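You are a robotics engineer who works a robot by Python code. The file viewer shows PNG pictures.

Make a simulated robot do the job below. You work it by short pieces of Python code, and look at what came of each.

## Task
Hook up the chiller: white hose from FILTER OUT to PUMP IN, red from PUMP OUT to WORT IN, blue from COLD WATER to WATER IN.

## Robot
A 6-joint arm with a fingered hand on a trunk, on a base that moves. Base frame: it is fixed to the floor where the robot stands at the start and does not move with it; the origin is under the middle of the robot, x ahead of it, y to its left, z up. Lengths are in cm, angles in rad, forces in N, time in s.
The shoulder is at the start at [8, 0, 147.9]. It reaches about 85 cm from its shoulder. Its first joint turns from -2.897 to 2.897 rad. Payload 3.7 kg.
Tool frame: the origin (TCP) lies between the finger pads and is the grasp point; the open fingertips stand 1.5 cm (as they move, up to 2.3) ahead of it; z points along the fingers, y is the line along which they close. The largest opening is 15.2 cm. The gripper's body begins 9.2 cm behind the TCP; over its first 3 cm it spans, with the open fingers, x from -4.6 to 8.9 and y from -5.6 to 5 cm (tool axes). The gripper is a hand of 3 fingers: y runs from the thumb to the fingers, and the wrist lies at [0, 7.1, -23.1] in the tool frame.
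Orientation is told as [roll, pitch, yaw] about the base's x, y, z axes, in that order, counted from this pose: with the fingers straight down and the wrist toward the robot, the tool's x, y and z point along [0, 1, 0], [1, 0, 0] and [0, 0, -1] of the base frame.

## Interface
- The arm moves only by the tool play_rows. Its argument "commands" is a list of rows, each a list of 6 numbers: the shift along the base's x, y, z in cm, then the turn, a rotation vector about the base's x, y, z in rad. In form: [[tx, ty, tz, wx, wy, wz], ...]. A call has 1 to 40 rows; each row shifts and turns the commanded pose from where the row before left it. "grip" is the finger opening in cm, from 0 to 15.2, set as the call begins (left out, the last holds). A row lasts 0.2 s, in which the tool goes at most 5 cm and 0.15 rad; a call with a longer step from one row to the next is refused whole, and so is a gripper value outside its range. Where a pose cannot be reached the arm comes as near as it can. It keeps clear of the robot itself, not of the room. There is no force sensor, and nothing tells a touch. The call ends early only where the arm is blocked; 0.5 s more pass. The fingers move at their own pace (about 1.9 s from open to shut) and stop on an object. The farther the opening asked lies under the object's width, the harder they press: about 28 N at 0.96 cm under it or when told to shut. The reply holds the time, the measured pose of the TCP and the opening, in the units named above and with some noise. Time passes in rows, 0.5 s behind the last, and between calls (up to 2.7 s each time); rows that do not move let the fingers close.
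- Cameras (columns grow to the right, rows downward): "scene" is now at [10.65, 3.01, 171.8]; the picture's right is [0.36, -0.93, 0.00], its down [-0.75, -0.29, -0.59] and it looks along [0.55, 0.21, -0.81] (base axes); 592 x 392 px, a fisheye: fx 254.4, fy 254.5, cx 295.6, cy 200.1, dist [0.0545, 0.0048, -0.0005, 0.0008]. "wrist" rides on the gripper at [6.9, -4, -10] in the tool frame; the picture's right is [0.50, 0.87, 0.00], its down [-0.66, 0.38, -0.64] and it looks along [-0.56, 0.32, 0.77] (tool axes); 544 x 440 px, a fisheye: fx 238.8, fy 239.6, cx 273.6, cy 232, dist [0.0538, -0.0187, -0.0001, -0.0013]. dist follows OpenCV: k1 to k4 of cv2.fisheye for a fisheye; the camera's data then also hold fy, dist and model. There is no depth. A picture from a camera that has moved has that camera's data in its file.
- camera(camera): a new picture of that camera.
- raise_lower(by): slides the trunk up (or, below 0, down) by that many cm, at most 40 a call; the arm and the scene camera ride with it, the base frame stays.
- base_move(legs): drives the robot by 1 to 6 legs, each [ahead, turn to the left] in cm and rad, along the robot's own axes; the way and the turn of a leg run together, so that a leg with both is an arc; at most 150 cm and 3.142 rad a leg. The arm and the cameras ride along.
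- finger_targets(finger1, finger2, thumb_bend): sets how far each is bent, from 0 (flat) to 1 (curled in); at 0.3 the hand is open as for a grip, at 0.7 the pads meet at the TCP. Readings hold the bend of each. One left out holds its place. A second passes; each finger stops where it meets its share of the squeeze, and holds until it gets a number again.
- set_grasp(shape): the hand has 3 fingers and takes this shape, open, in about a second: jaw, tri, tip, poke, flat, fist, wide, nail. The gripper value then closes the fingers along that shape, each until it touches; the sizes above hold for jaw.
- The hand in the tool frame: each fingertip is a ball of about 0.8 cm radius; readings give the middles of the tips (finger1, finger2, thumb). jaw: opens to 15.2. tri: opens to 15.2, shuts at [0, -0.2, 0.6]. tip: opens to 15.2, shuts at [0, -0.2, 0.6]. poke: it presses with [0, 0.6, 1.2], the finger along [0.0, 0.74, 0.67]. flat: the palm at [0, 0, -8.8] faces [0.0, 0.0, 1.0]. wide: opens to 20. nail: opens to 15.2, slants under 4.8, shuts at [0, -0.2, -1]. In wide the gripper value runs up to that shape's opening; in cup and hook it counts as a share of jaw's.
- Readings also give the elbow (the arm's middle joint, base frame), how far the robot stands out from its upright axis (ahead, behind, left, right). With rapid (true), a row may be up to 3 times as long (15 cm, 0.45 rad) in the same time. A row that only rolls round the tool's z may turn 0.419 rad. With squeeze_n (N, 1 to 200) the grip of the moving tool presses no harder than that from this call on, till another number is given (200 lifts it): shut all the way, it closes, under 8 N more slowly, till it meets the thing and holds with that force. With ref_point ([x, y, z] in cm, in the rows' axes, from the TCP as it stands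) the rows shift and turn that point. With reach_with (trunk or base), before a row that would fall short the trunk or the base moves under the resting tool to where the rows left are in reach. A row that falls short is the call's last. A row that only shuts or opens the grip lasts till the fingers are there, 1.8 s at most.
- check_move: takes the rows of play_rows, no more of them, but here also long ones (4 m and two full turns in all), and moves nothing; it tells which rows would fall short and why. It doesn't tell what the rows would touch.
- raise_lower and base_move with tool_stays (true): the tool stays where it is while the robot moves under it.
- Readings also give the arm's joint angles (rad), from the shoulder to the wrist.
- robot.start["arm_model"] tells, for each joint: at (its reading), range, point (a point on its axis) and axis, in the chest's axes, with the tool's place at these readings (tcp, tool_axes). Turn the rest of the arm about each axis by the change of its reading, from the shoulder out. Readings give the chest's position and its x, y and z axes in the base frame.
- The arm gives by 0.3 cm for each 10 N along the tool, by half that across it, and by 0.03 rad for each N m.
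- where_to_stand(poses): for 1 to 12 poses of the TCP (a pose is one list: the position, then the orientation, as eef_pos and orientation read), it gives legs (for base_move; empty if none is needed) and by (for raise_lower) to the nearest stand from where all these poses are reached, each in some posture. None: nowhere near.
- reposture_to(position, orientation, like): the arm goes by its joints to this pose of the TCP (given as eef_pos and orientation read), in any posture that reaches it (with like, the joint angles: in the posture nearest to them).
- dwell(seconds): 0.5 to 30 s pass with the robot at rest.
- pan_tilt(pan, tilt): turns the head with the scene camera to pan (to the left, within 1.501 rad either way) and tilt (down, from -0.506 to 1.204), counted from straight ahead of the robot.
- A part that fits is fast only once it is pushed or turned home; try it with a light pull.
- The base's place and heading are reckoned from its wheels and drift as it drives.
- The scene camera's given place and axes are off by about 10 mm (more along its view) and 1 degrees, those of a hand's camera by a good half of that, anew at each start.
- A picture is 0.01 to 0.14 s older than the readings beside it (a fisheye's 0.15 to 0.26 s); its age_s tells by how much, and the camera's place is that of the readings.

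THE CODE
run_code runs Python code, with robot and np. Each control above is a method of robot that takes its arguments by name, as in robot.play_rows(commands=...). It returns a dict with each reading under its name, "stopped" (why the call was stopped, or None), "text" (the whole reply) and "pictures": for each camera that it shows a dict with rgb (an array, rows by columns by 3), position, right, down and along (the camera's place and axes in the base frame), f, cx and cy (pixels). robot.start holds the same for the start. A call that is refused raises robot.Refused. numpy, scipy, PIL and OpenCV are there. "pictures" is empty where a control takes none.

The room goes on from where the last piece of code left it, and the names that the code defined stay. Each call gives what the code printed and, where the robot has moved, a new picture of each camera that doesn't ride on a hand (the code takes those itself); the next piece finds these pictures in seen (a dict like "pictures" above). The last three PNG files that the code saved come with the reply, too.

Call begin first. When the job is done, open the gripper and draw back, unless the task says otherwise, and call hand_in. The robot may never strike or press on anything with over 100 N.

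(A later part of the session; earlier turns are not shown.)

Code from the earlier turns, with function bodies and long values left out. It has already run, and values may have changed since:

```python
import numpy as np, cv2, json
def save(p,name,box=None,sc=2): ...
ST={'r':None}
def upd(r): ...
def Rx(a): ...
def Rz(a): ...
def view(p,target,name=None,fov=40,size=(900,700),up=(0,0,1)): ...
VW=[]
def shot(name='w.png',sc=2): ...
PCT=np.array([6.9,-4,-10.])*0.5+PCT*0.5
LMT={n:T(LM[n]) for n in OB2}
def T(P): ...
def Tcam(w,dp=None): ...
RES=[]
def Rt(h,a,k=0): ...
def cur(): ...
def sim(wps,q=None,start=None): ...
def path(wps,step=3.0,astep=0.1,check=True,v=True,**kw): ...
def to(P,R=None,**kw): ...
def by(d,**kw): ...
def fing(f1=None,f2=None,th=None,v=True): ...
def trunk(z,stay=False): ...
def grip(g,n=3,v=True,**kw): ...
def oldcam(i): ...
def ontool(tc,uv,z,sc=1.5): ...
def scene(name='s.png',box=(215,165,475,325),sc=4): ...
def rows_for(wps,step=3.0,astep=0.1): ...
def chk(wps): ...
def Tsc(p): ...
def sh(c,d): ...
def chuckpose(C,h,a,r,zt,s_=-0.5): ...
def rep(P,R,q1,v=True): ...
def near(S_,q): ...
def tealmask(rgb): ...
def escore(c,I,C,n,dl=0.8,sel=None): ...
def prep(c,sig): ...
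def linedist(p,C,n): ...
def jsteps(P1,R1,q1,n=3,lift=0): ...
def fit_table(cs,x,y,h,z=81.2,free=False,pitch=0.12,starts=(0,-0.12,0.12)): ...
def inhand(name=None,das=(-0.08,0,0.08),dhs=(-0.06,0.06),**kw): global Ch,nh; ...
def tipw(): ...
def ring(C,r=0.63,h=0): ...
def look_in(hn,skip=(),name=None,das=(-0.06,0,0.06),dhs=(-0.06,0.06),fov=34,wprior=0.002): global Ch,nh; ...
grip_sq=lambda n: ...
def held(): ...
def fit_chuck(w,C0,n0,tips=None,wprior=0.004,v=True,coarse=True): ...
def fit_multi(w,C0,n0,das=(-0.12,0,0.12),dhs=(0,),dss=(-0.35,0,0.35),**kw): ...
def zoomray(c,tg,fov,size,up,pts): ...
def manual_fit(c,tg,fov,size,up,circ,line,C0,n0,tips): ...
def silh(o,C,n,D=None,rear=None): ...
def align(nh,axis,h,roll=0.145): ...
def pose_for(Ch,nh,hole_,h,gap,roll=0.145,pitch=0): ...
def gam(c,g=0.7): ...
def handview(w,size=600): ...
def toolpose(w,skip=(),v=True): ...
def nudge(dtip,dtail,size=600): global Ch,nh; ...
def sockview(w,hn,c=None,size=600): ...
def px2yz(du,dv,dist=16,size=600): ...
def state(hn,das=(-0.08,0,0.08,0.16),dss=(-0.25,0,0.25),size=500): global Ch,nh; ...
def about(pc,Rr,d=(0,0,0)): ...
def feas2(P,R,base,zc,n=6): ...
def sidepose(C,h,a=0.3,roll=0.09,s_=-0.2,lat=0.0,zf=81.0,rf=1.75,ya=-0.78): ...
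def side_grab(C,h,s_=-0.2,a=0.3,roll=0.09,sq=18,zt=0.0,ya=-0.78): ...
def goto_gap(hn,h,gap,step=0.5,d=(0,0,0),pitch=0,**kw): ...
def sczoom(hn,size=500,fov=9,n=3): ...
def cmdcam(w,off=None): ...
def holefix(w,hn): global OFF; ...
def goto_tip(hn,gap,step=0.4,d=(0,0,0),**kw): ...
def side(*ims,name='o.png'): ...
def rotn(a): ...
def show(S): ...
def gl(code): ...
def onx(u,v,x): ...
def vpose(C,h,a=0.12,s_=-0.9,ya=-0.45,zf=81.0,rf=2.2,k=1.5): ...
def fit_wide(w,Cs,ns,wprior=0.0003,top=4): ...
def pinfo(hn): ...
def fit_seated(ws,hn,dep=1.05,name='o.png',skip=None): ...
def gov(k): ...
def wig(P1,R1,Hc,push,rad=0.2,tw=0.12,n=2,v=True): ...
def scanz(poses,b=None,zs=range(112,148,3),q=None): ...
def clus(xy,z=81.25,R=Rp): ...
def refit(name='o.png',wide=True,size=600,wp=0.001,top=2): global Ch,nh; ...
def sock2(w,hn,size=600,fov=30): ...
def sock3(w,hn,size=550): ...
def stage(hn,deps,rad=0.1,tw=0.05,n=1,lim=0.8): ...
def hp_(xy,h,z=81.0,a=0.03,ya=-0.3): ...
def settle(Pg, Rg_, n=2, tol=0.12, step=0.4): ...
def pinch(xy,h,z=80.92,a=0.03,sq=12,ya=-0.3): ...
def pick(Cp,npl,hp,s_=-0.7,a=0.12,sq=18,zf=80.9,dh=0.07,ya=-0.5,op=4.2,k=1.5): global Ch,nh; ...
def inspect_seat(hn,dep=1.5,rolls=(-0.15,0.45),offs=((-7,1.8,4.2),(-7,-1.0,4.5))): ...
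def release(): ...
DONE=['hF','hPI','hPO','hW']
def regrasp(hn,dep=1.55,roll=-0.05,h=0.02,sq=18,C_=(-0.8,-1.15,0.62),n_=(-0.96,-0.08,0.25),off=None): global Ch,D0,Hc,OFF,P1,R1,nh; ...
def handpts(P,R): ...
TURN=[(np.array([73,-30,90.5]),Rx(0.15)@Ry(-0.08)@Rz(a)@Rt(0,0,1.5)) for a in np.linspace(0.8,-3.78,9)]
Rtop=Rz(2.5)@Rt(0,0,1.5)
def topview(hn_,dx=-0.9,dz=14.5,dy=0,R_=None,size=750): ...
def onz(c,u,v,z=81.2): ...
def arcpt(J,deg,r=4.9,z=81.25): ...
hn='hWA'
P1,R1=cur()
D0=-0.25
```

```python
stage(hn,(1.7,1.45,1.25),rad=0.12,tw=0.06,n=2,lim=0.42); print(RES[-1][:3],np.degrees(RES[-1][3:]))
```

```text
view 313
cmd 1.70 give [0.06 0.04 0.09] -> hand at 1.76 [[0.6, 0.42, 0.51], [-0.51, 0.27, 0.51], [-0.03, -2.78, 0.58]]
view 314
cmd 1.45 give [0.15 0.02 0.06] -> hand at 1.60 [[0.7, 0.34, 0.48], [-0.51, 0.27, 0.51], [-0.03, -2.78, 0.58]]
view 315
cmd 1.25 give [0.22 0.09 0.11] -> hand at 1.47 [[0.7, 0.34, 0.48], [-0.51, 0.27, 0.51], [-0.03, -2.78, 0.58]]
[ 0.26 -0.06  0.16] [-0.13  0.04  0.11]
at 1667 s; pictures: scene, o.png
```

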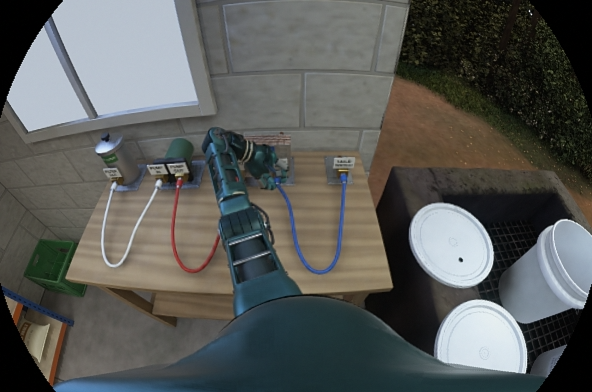

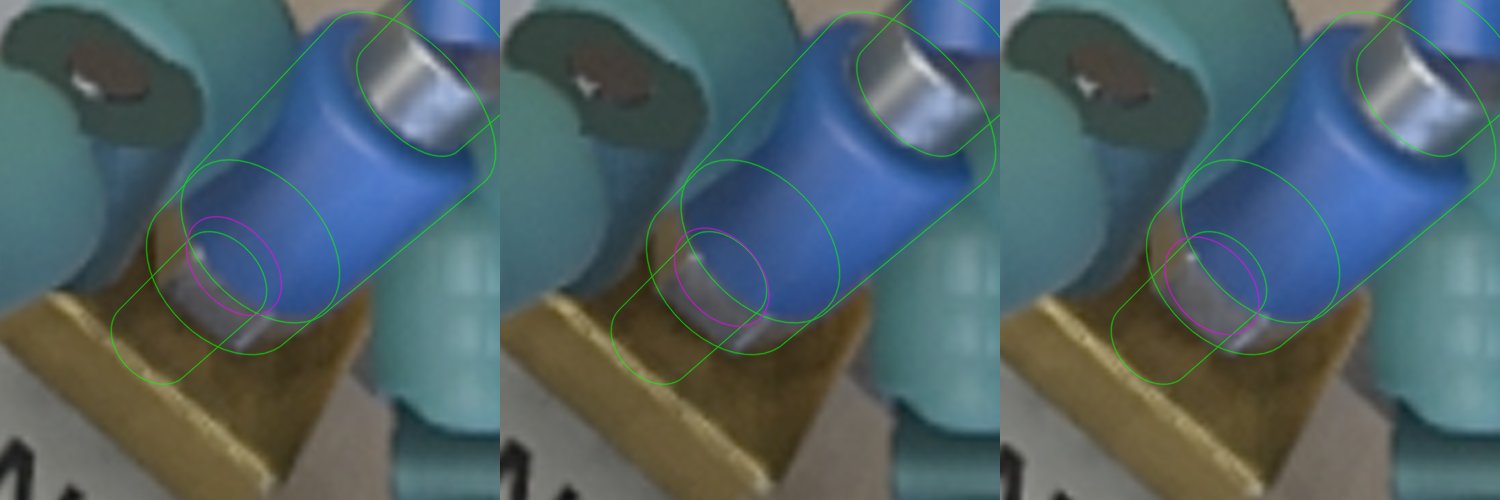

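```python
stage(hn,(2.15,),rad=0.12,tw=0.06,n=2)
to(P1+[1.8-D0,0,0],R1,step=0.3)
fing(None,None,0.55,v=False); p,R=cur(); to(p+R@np.array([0,0.4,0])+[-0.15,0,0],step=0.3,v=False)
by([-0.7,0,0],step=0.4,v=False); grip(3.6,4,v=False); by([-0.9,0,0],step=0.4,v=False); grip(4.4,2,v=False)
DONE.append('hWA')
trunk(124,True)
p,R=cur(); to(p-R[:,2]*3.5+[-0.8,0,0],step=0.7)
trunk(131,True)
to([77,-26,91],Rz(0.3)@Rt(0,0.15,1.5),step=1.5); w=shot('w.png')
```

```text
view 316
cmd 2.15 give [-0.36  0.09  0.11] -> hand at 1.79 [[0.55, 0.43, 0.5], [-0.51, 0.27, 0.51], [-0.03, -2.78, 0.58]]
at [ 83.52 -23.64  85.81] e [-0.07 -0.12  0.12] ea [-0.3   0.34 -0.28] q [-0.393, 0.956, 0.0, 0.852, -1.03, -1.801, -1.639] stop None
chest [26.18, -25.75, 124.02] None [ 81.68 -23.34  85.67]
at [ 80.56 -22.45  89.27] e [ 0.02 -0.27  0.36] ea [-0.09  0.16 -0.04] q [-0.435, 0.843, 0.0, 1.051, -1.056, -1.874, -1.693] stop None
chest [26.2, -25.78, 130.96] None [ 80.58 -22.43  89.23]
at [ 77.01 -26.12  91.42] e [ 0.01 -0.12  0.42] ea [-0.29  0.15  0.05] q [-0.255, 0.564, 0.0, 1.531, -0.716, -1.815, -1.868] stop None
view 317
at 1685 s; pictures: scene, o.png, w.png
```

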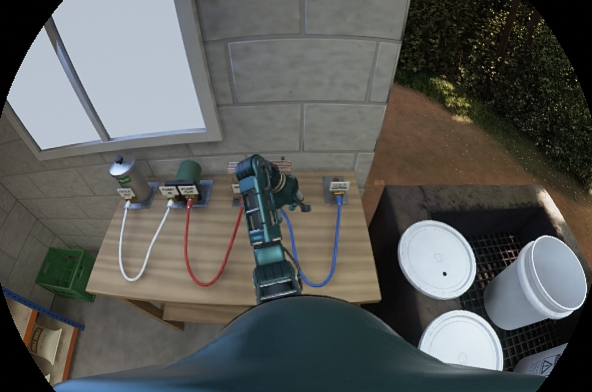

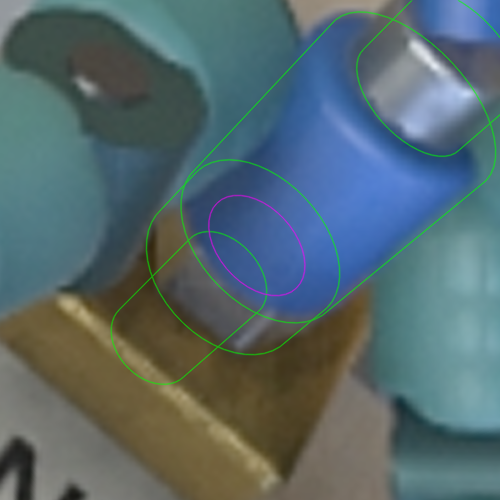

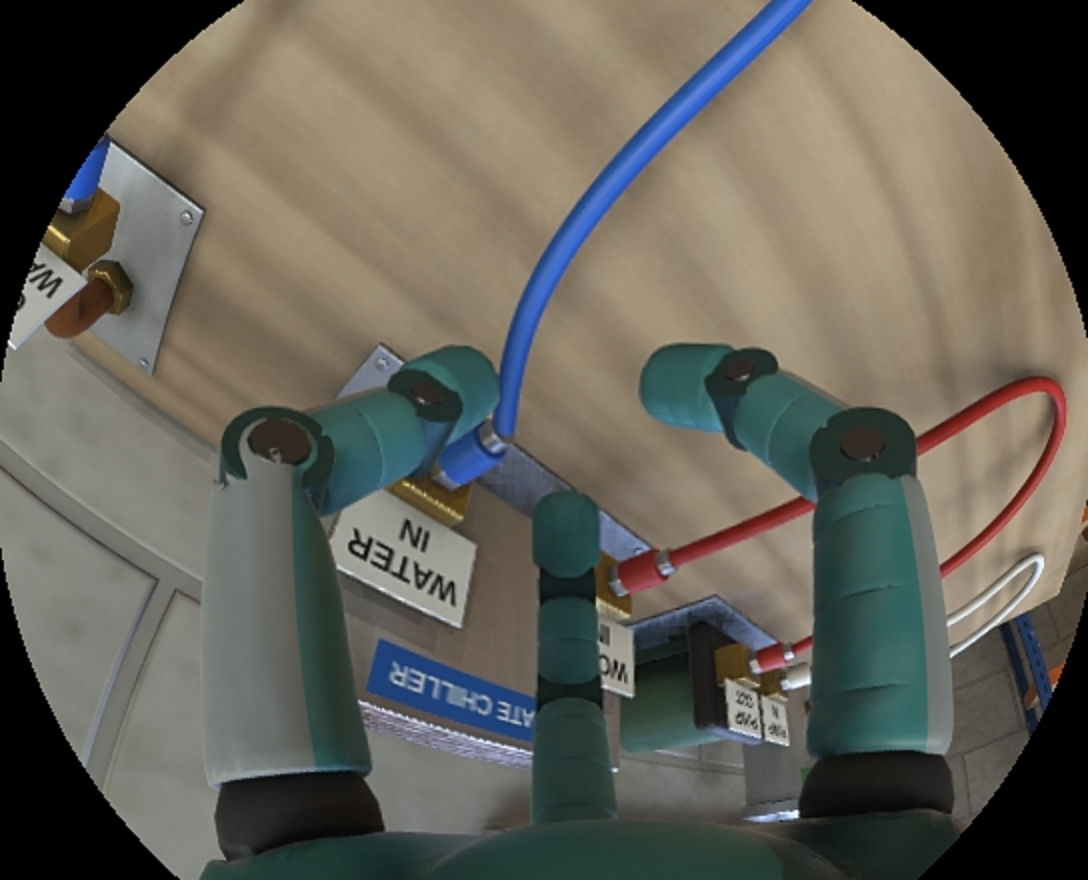

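```python
grip(1.0,5,v=False)
to([72,-31,92],Rz(0.8)@Rt(0,0.05,1.5),step=2,v=False)
trunk(145,True)
path(TURN,step=2,astep=0.13)
trunk(134,True)
ims=[]
for h_ in ('hC','hWA','hW'):
    w_,im_=topview(h_,size=520); ims.append(im_)
side(*ims)
for h_ in ('hPO','hPI','hF'):
    print(h_,sim([(LMT[h_]+[-1.2,0,14.5]-Rtop@PCT,Rtop)]))
```

```text
chest [26.14, -25.77, 144.79] None [ 71.98 -31.31  92.22]
at [ 73.05 -30.25  90.83] e [ 0.05 -0.25  0.33] ea [ 0.32 -0.45 -0.31] q [0.187, 0.321, 0.0, 1.321, 0.815, -1.306, 1.932] stop None
chest [26.29, -25.83, 134.08] None [ 73.05 -30.27  90.86]
at [ 77.76 -45.77  90.32] e [-0.06 -0.35  0.3 ] ea [ 0.23 -0.46 -0.11] q [0.396, 0.686, 0.0, 1.14, 0.684, -1.621, 1.901] stop None
view 318
at [ 77.56 -24.17  90.41] e [ 0.02 -0.27  0.39] ea [ 0.1  -0.44 -0.16] q [-0.047, 0.536, 0.0, 1.428, 0.532, -1.491, 2.321] stop None
view 319
at [ 77.39 -11.36  90.29] e [ 0.03 -0.46  0.28] ea [ 0.23 -0.46 -0.34] q [-0.318, 0.592, 0.0, 1.316, 0.403, -1.326, 2.525] stop None
view 320
hPO (array([-0.68,  1.11,  0.  ,  0.24,  0.28, -0.69,  2.71]), {'maxstep': 0.35, 'err': 0.18, 'margin': 0.2})
hPI (array([-0.78,  1.12,  0.  ,  0.24,  0.18, -0.6 ,  2.86]), {'maxstep': 0.35, 'err': 4.25, 'margin': 0.14})
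hF (array([-0.95,  1.15,  0.  ,  0.22,  0.13, -0.42,  3.  ]), {'maxstep': 0.35, 'err': 16.77, 'margin': 0.0})
at 1712 s; pictures: scene, o.png
```

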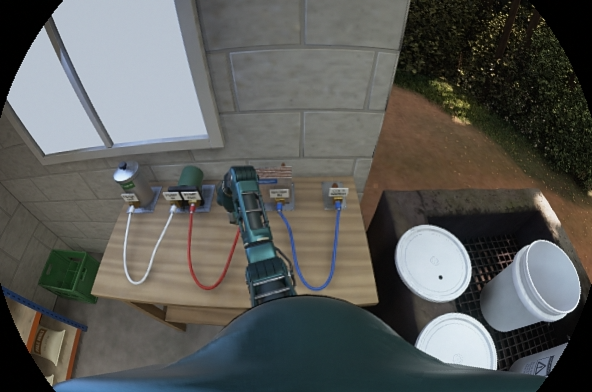

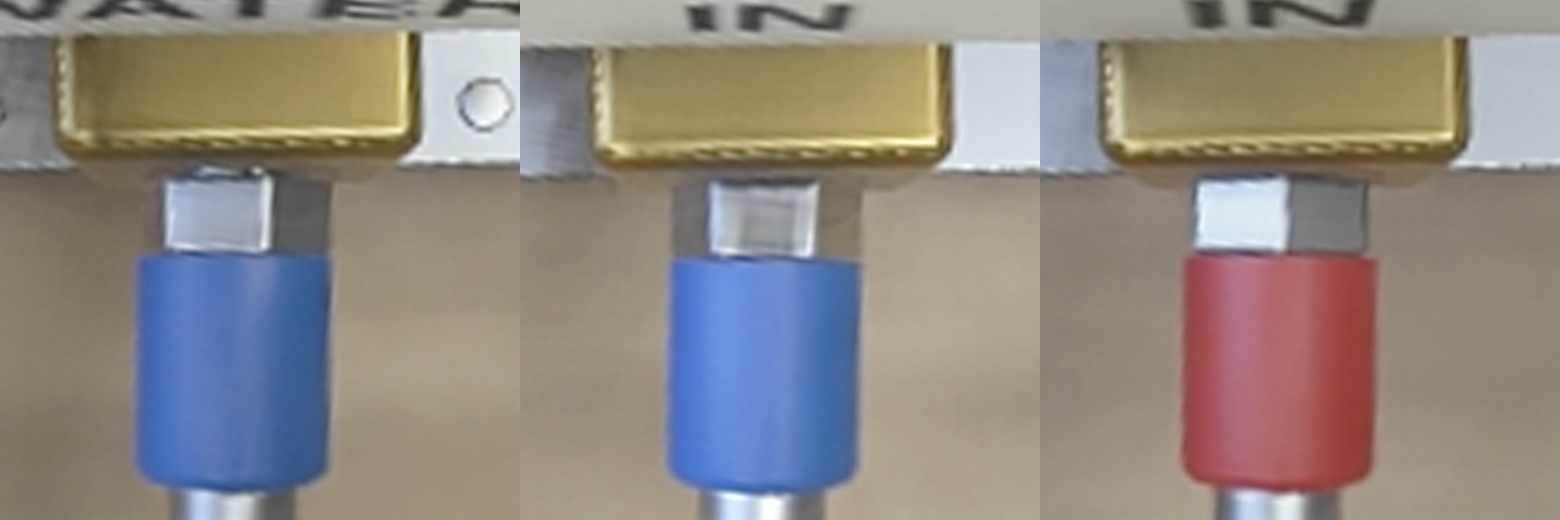

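```python
trunk(122,True)
R2=Rz(2.7)@Rt(0,0,1.5)
for h_ in ('hPO','hPI'):
    print(h_,sim([(LMT[h_]+[-1.5,0,15]-R2@PCT,R2)]))
ims=[]
w_,im_=topview('hPO',dx=-1.5,dz=15,R_=R2,size=520); ims.append(im_)
w_,im_=topview('hPI',dx=-1.5,dz=15,dy=-1,R_=R2,size=520); ims.append(im_)
ims.append(view(gam(Tcam(w_)),LMT['hF']+[-0.8,0,0],None,fov=14,size=(520,520),up=(1,0,0))[0])
side(*ims); save(w_,'w.png')
```

```text
chest [26.28, -25.72, 122.12] None [ 77.41 -11.34  90.32]
hPO (array([-0.64,  1.01,  0.  ,  0.94,  0.33, -1.33,  2.65]), {'maxstep': 0.1, 'err': 0.0, 'margin': 0.32})
hPI (array([-0.75,  1.33,  0.  ,  0.24,  0.33, -0.91,  2.62]), {'maxstep': 0.29, 'err': 0.93, 'margin': 0.2})
at [76.38  7.64 90.69] e [-0.07 -0.4   0.18] ea [ 0.14 -0.51 -0.16] q [-0.634, 1.0, 0.0, 0.974, 0.33, -1.347, 2.653] stop None
view 321
Traceback (most recent call last):
  File "code282", line 7, in <module>
    w_,im_=topview('hPI',dx=-1.5,dz=15,dy=-1,R_=R2,size=520); ims.append(im_)
           ~~~~~~~^^^^^^^^^^^^^^^^^^^^^^^^^^^^^^^^^^^^^^^^^^
  File "code259", line 8, in topview
    to(P_,R_,step=2); w_=shot(None)
    ~~^^^^^^^^^^^^^^
  File "code22", line 31, in to
    def to(P,R=None,**kw): return path([(np.array(P,float),cur()[1] if R is None else R)],**kw)
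                                  ~~~~^^^^^^^^^^^^^^^^^^^^^^^^^^^^^^^^^^^^^^^^^^^^^^^^^^^^^^^^^
  File "code22", line 19, in path
    if i['err']>0.1 or i['maxstep']>0.6: raise Exception('path bad %s %s'%(q,i))
                                         ^^^^^^^^^^^^^^^^^^^^^^^^^^^^^^^^^^^^^^^
Exception: path bad [-0.73  1.32  0.    0.24  0.33 -0.93  2.61] {'maxstep': 0.35, 'err': 0.43, 'margin': 0.2}
at 1717 s; pictures: scene
```

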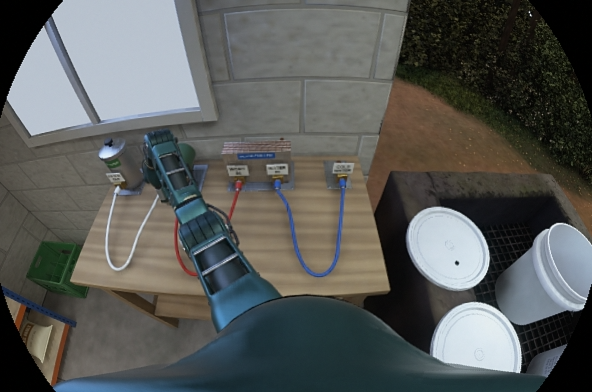

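```python
ims=ims[:1]
R3=Rx(0.25)@Rz(2.5)@Rt(0,0,1.5)
w_,im_=topview('hPI',dx=-1.5,dz=15,dy=-4,R_=R3,size=520); ims.append(im_)
ims.append(view(gam(Tcam(w_)),LMT['hF']+[-0.8,0,0],None,fov=14,size=(520,520),up=(1,0,0))[0])
side(*ims); save(w_,'w.png')
```

```text
at [76.48 15.59 91.25] e [ 0.12 -0.47  0.17] ea [-0.13 -0.3  -0.33] q [-0.693, 1.031, 0.0, 0.846, 0.351, -1.033, 2.896] stop None
view 322
at 1719 s; pictures: scene, o.png, w.png
```

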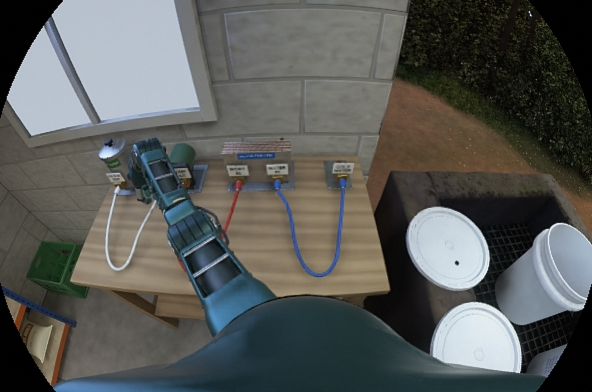

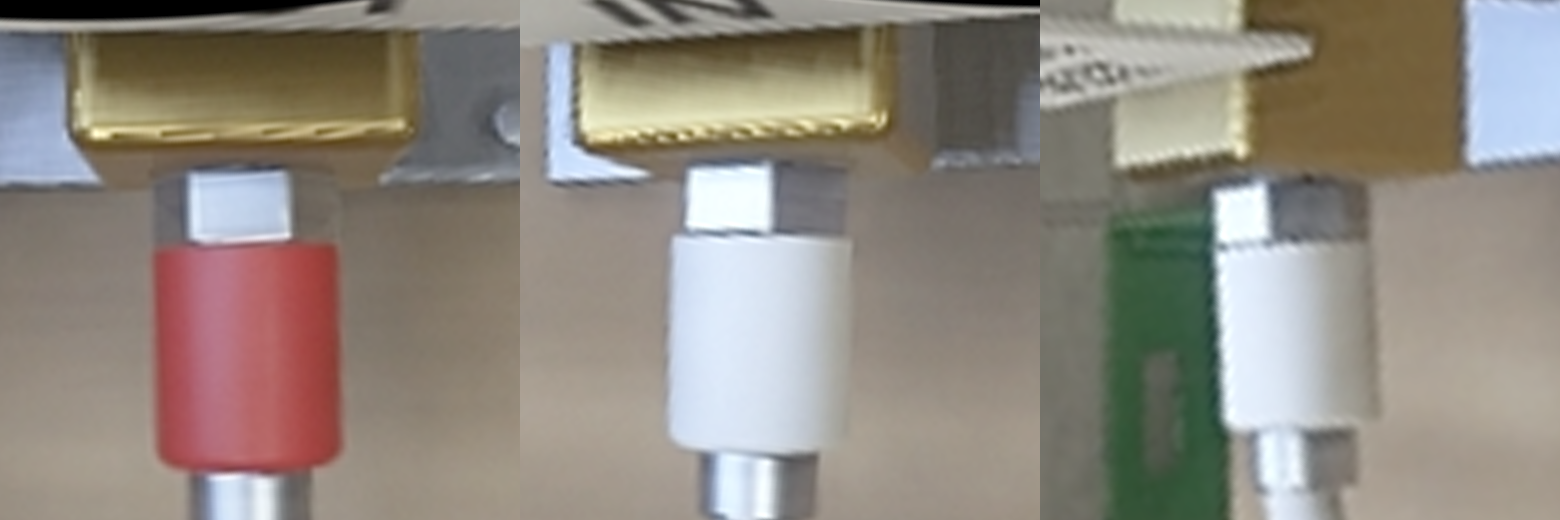

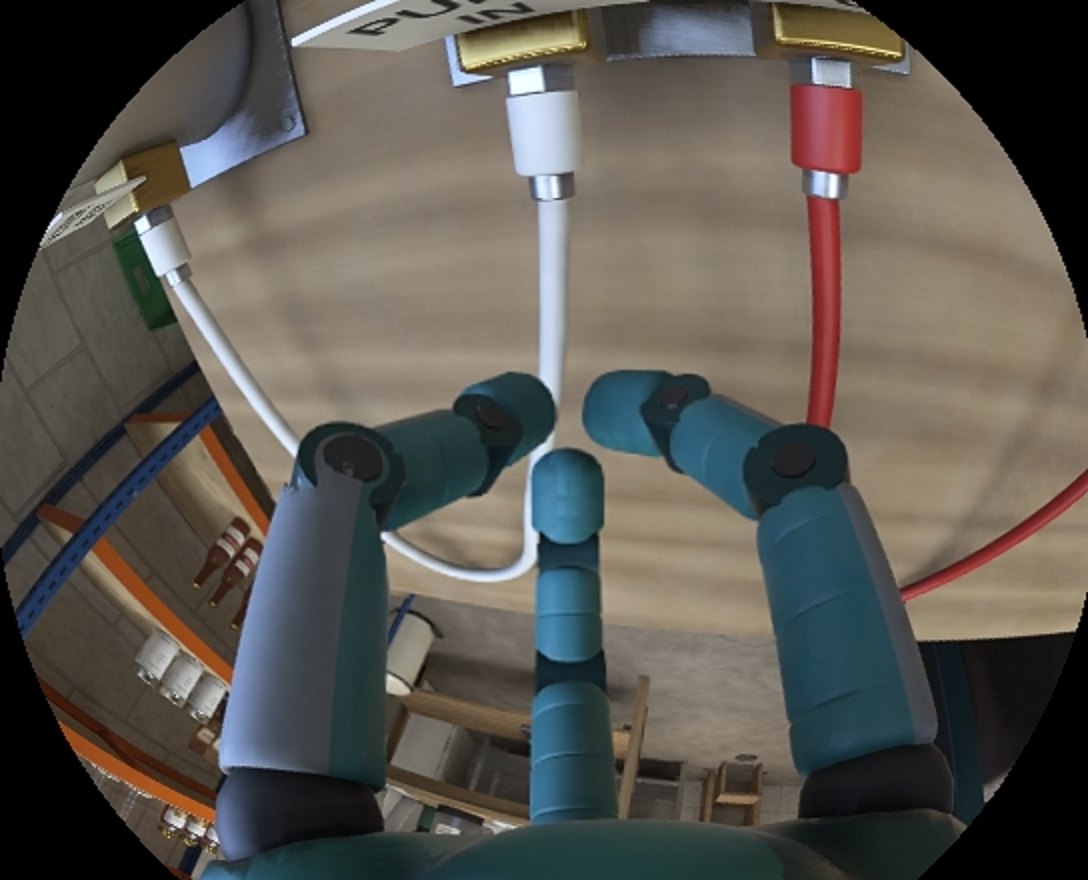

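```python
to([71,5,96],Rtop,step=2)
trunk(134)
to([62,-22,110],Rtop,step=3)
trunk(146)
grip(15.2,9,squeeze_n=200)
upd(robot.dwell(seconds=3))
p=robot.camera(camera='scene')['pictures']['scene']; save(p,'s.png',(85,150,405,335),4)
print(T(ST['p']))
```

```text
at [71.1   4.46 96.07] e [ 0.1  -0.54  0.07] ea [ 0.27 -0.21 -0.34] q [-0.668, 0.874, 0.0, 1.484, 0.18, -1.672, 2.943] stop None
chest [26.23, -25.76, 133.71] None [ 71.17   4.69 107.89]
Traceback (most recent call last):
  File "code284", line 3, in <module>
    to([62,-22,110],Rtop,step=3)
    ~~^^^^^^^^^^^^^^^^^^^^^^^^^^
  File "code22", line 31, in to
    def to(P,R=None,**kw): return path([(np.array(P,float),cur()[1] if R is None else R)],**kw)
                                  ~~~~^^^^^^^^^^^^^^^^^^^^^^^^^^^^^^^^^^^^^^^^^^^^^^^^^^^^^^^^^
  File "code22", line 19, in path
    if i['err']>0.1 or i['maxstep']>0.6: raise Exception('path bad %s %s'%(q,i))
                                         ^^^^^^^^^^^^^^^^^^^^^^^^^^^^^^^^^^^^^^^
Exception: path bad [-0.09  0.44  0.    2.31  0.65 -2.01  2.82] {'maxstep': 0.09, 'err': 6.93, 'margin': 0.0}
at 1723 s; pictures: scene
```

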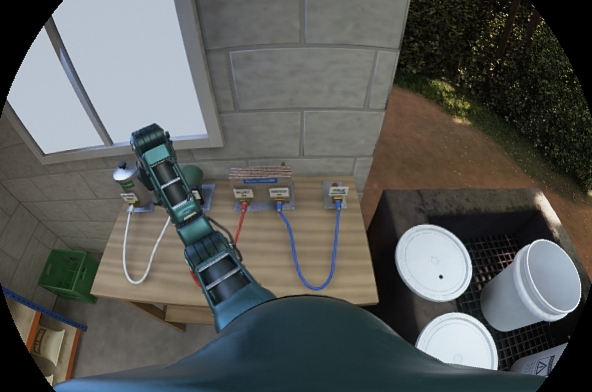

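```python
trunk(146,True)
for P_ in ([56,-30,102.],[58,-24,104.],[62,-22,105.]):
    q,i=sim([(np.array(P_),Rtop)]); print(P_,q,i)
    if i['err']<0.1 and i['margin']>0.02:
        to(P_,Rtop,step=3); break
grip(15.2,9,squeeze_n=200)
upd(robot.dwell(seconds=3))
p=robot.camera(camera='scene')['pictures']['scene']; save(p,'s.png',(85,150,405,335),4)
print(T(ST['p']))
```

```text
chest [26.21, -25.72, 145.93] None [ 71.12   4.68 107.9 ]
[56, -30, 102.0] [ 0.17 -0.04  0.    2.27  0.64 -1.82  2.31] {'maxstep': 0.09, 'err': 0.0, 'margin': 0.13}
at [ 56.07 -30.4  102.32] e [ 0.07 -0.4   0.32] ea [-0.1  -0.42 -0.28] q [0.182, -0.037, 0.0, 2.278, 0.646, -1.829, 2.311] stop None
bend [0.3, 0.3, 0.3] tips [[7.35, 4.25, 0.66], [-7.3, 4.21, 0.64], [-0.04, -8.28, 0.69]] 15.18
[ 56.08 -30.41 102.32]
at 1735 s; pictures: scene, s.png
```

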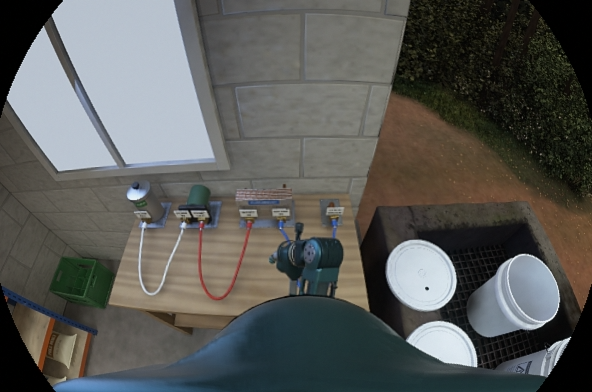

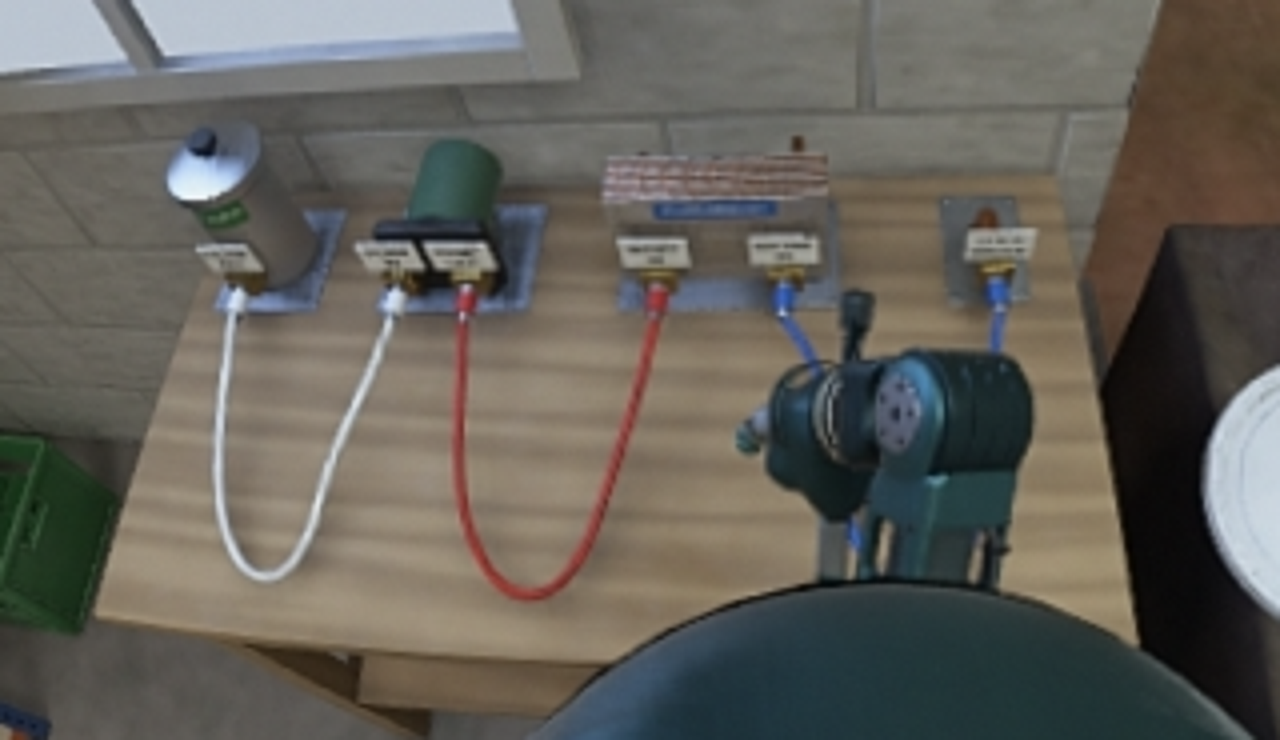

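Request:
hand_in()

```text
Handed in.
```

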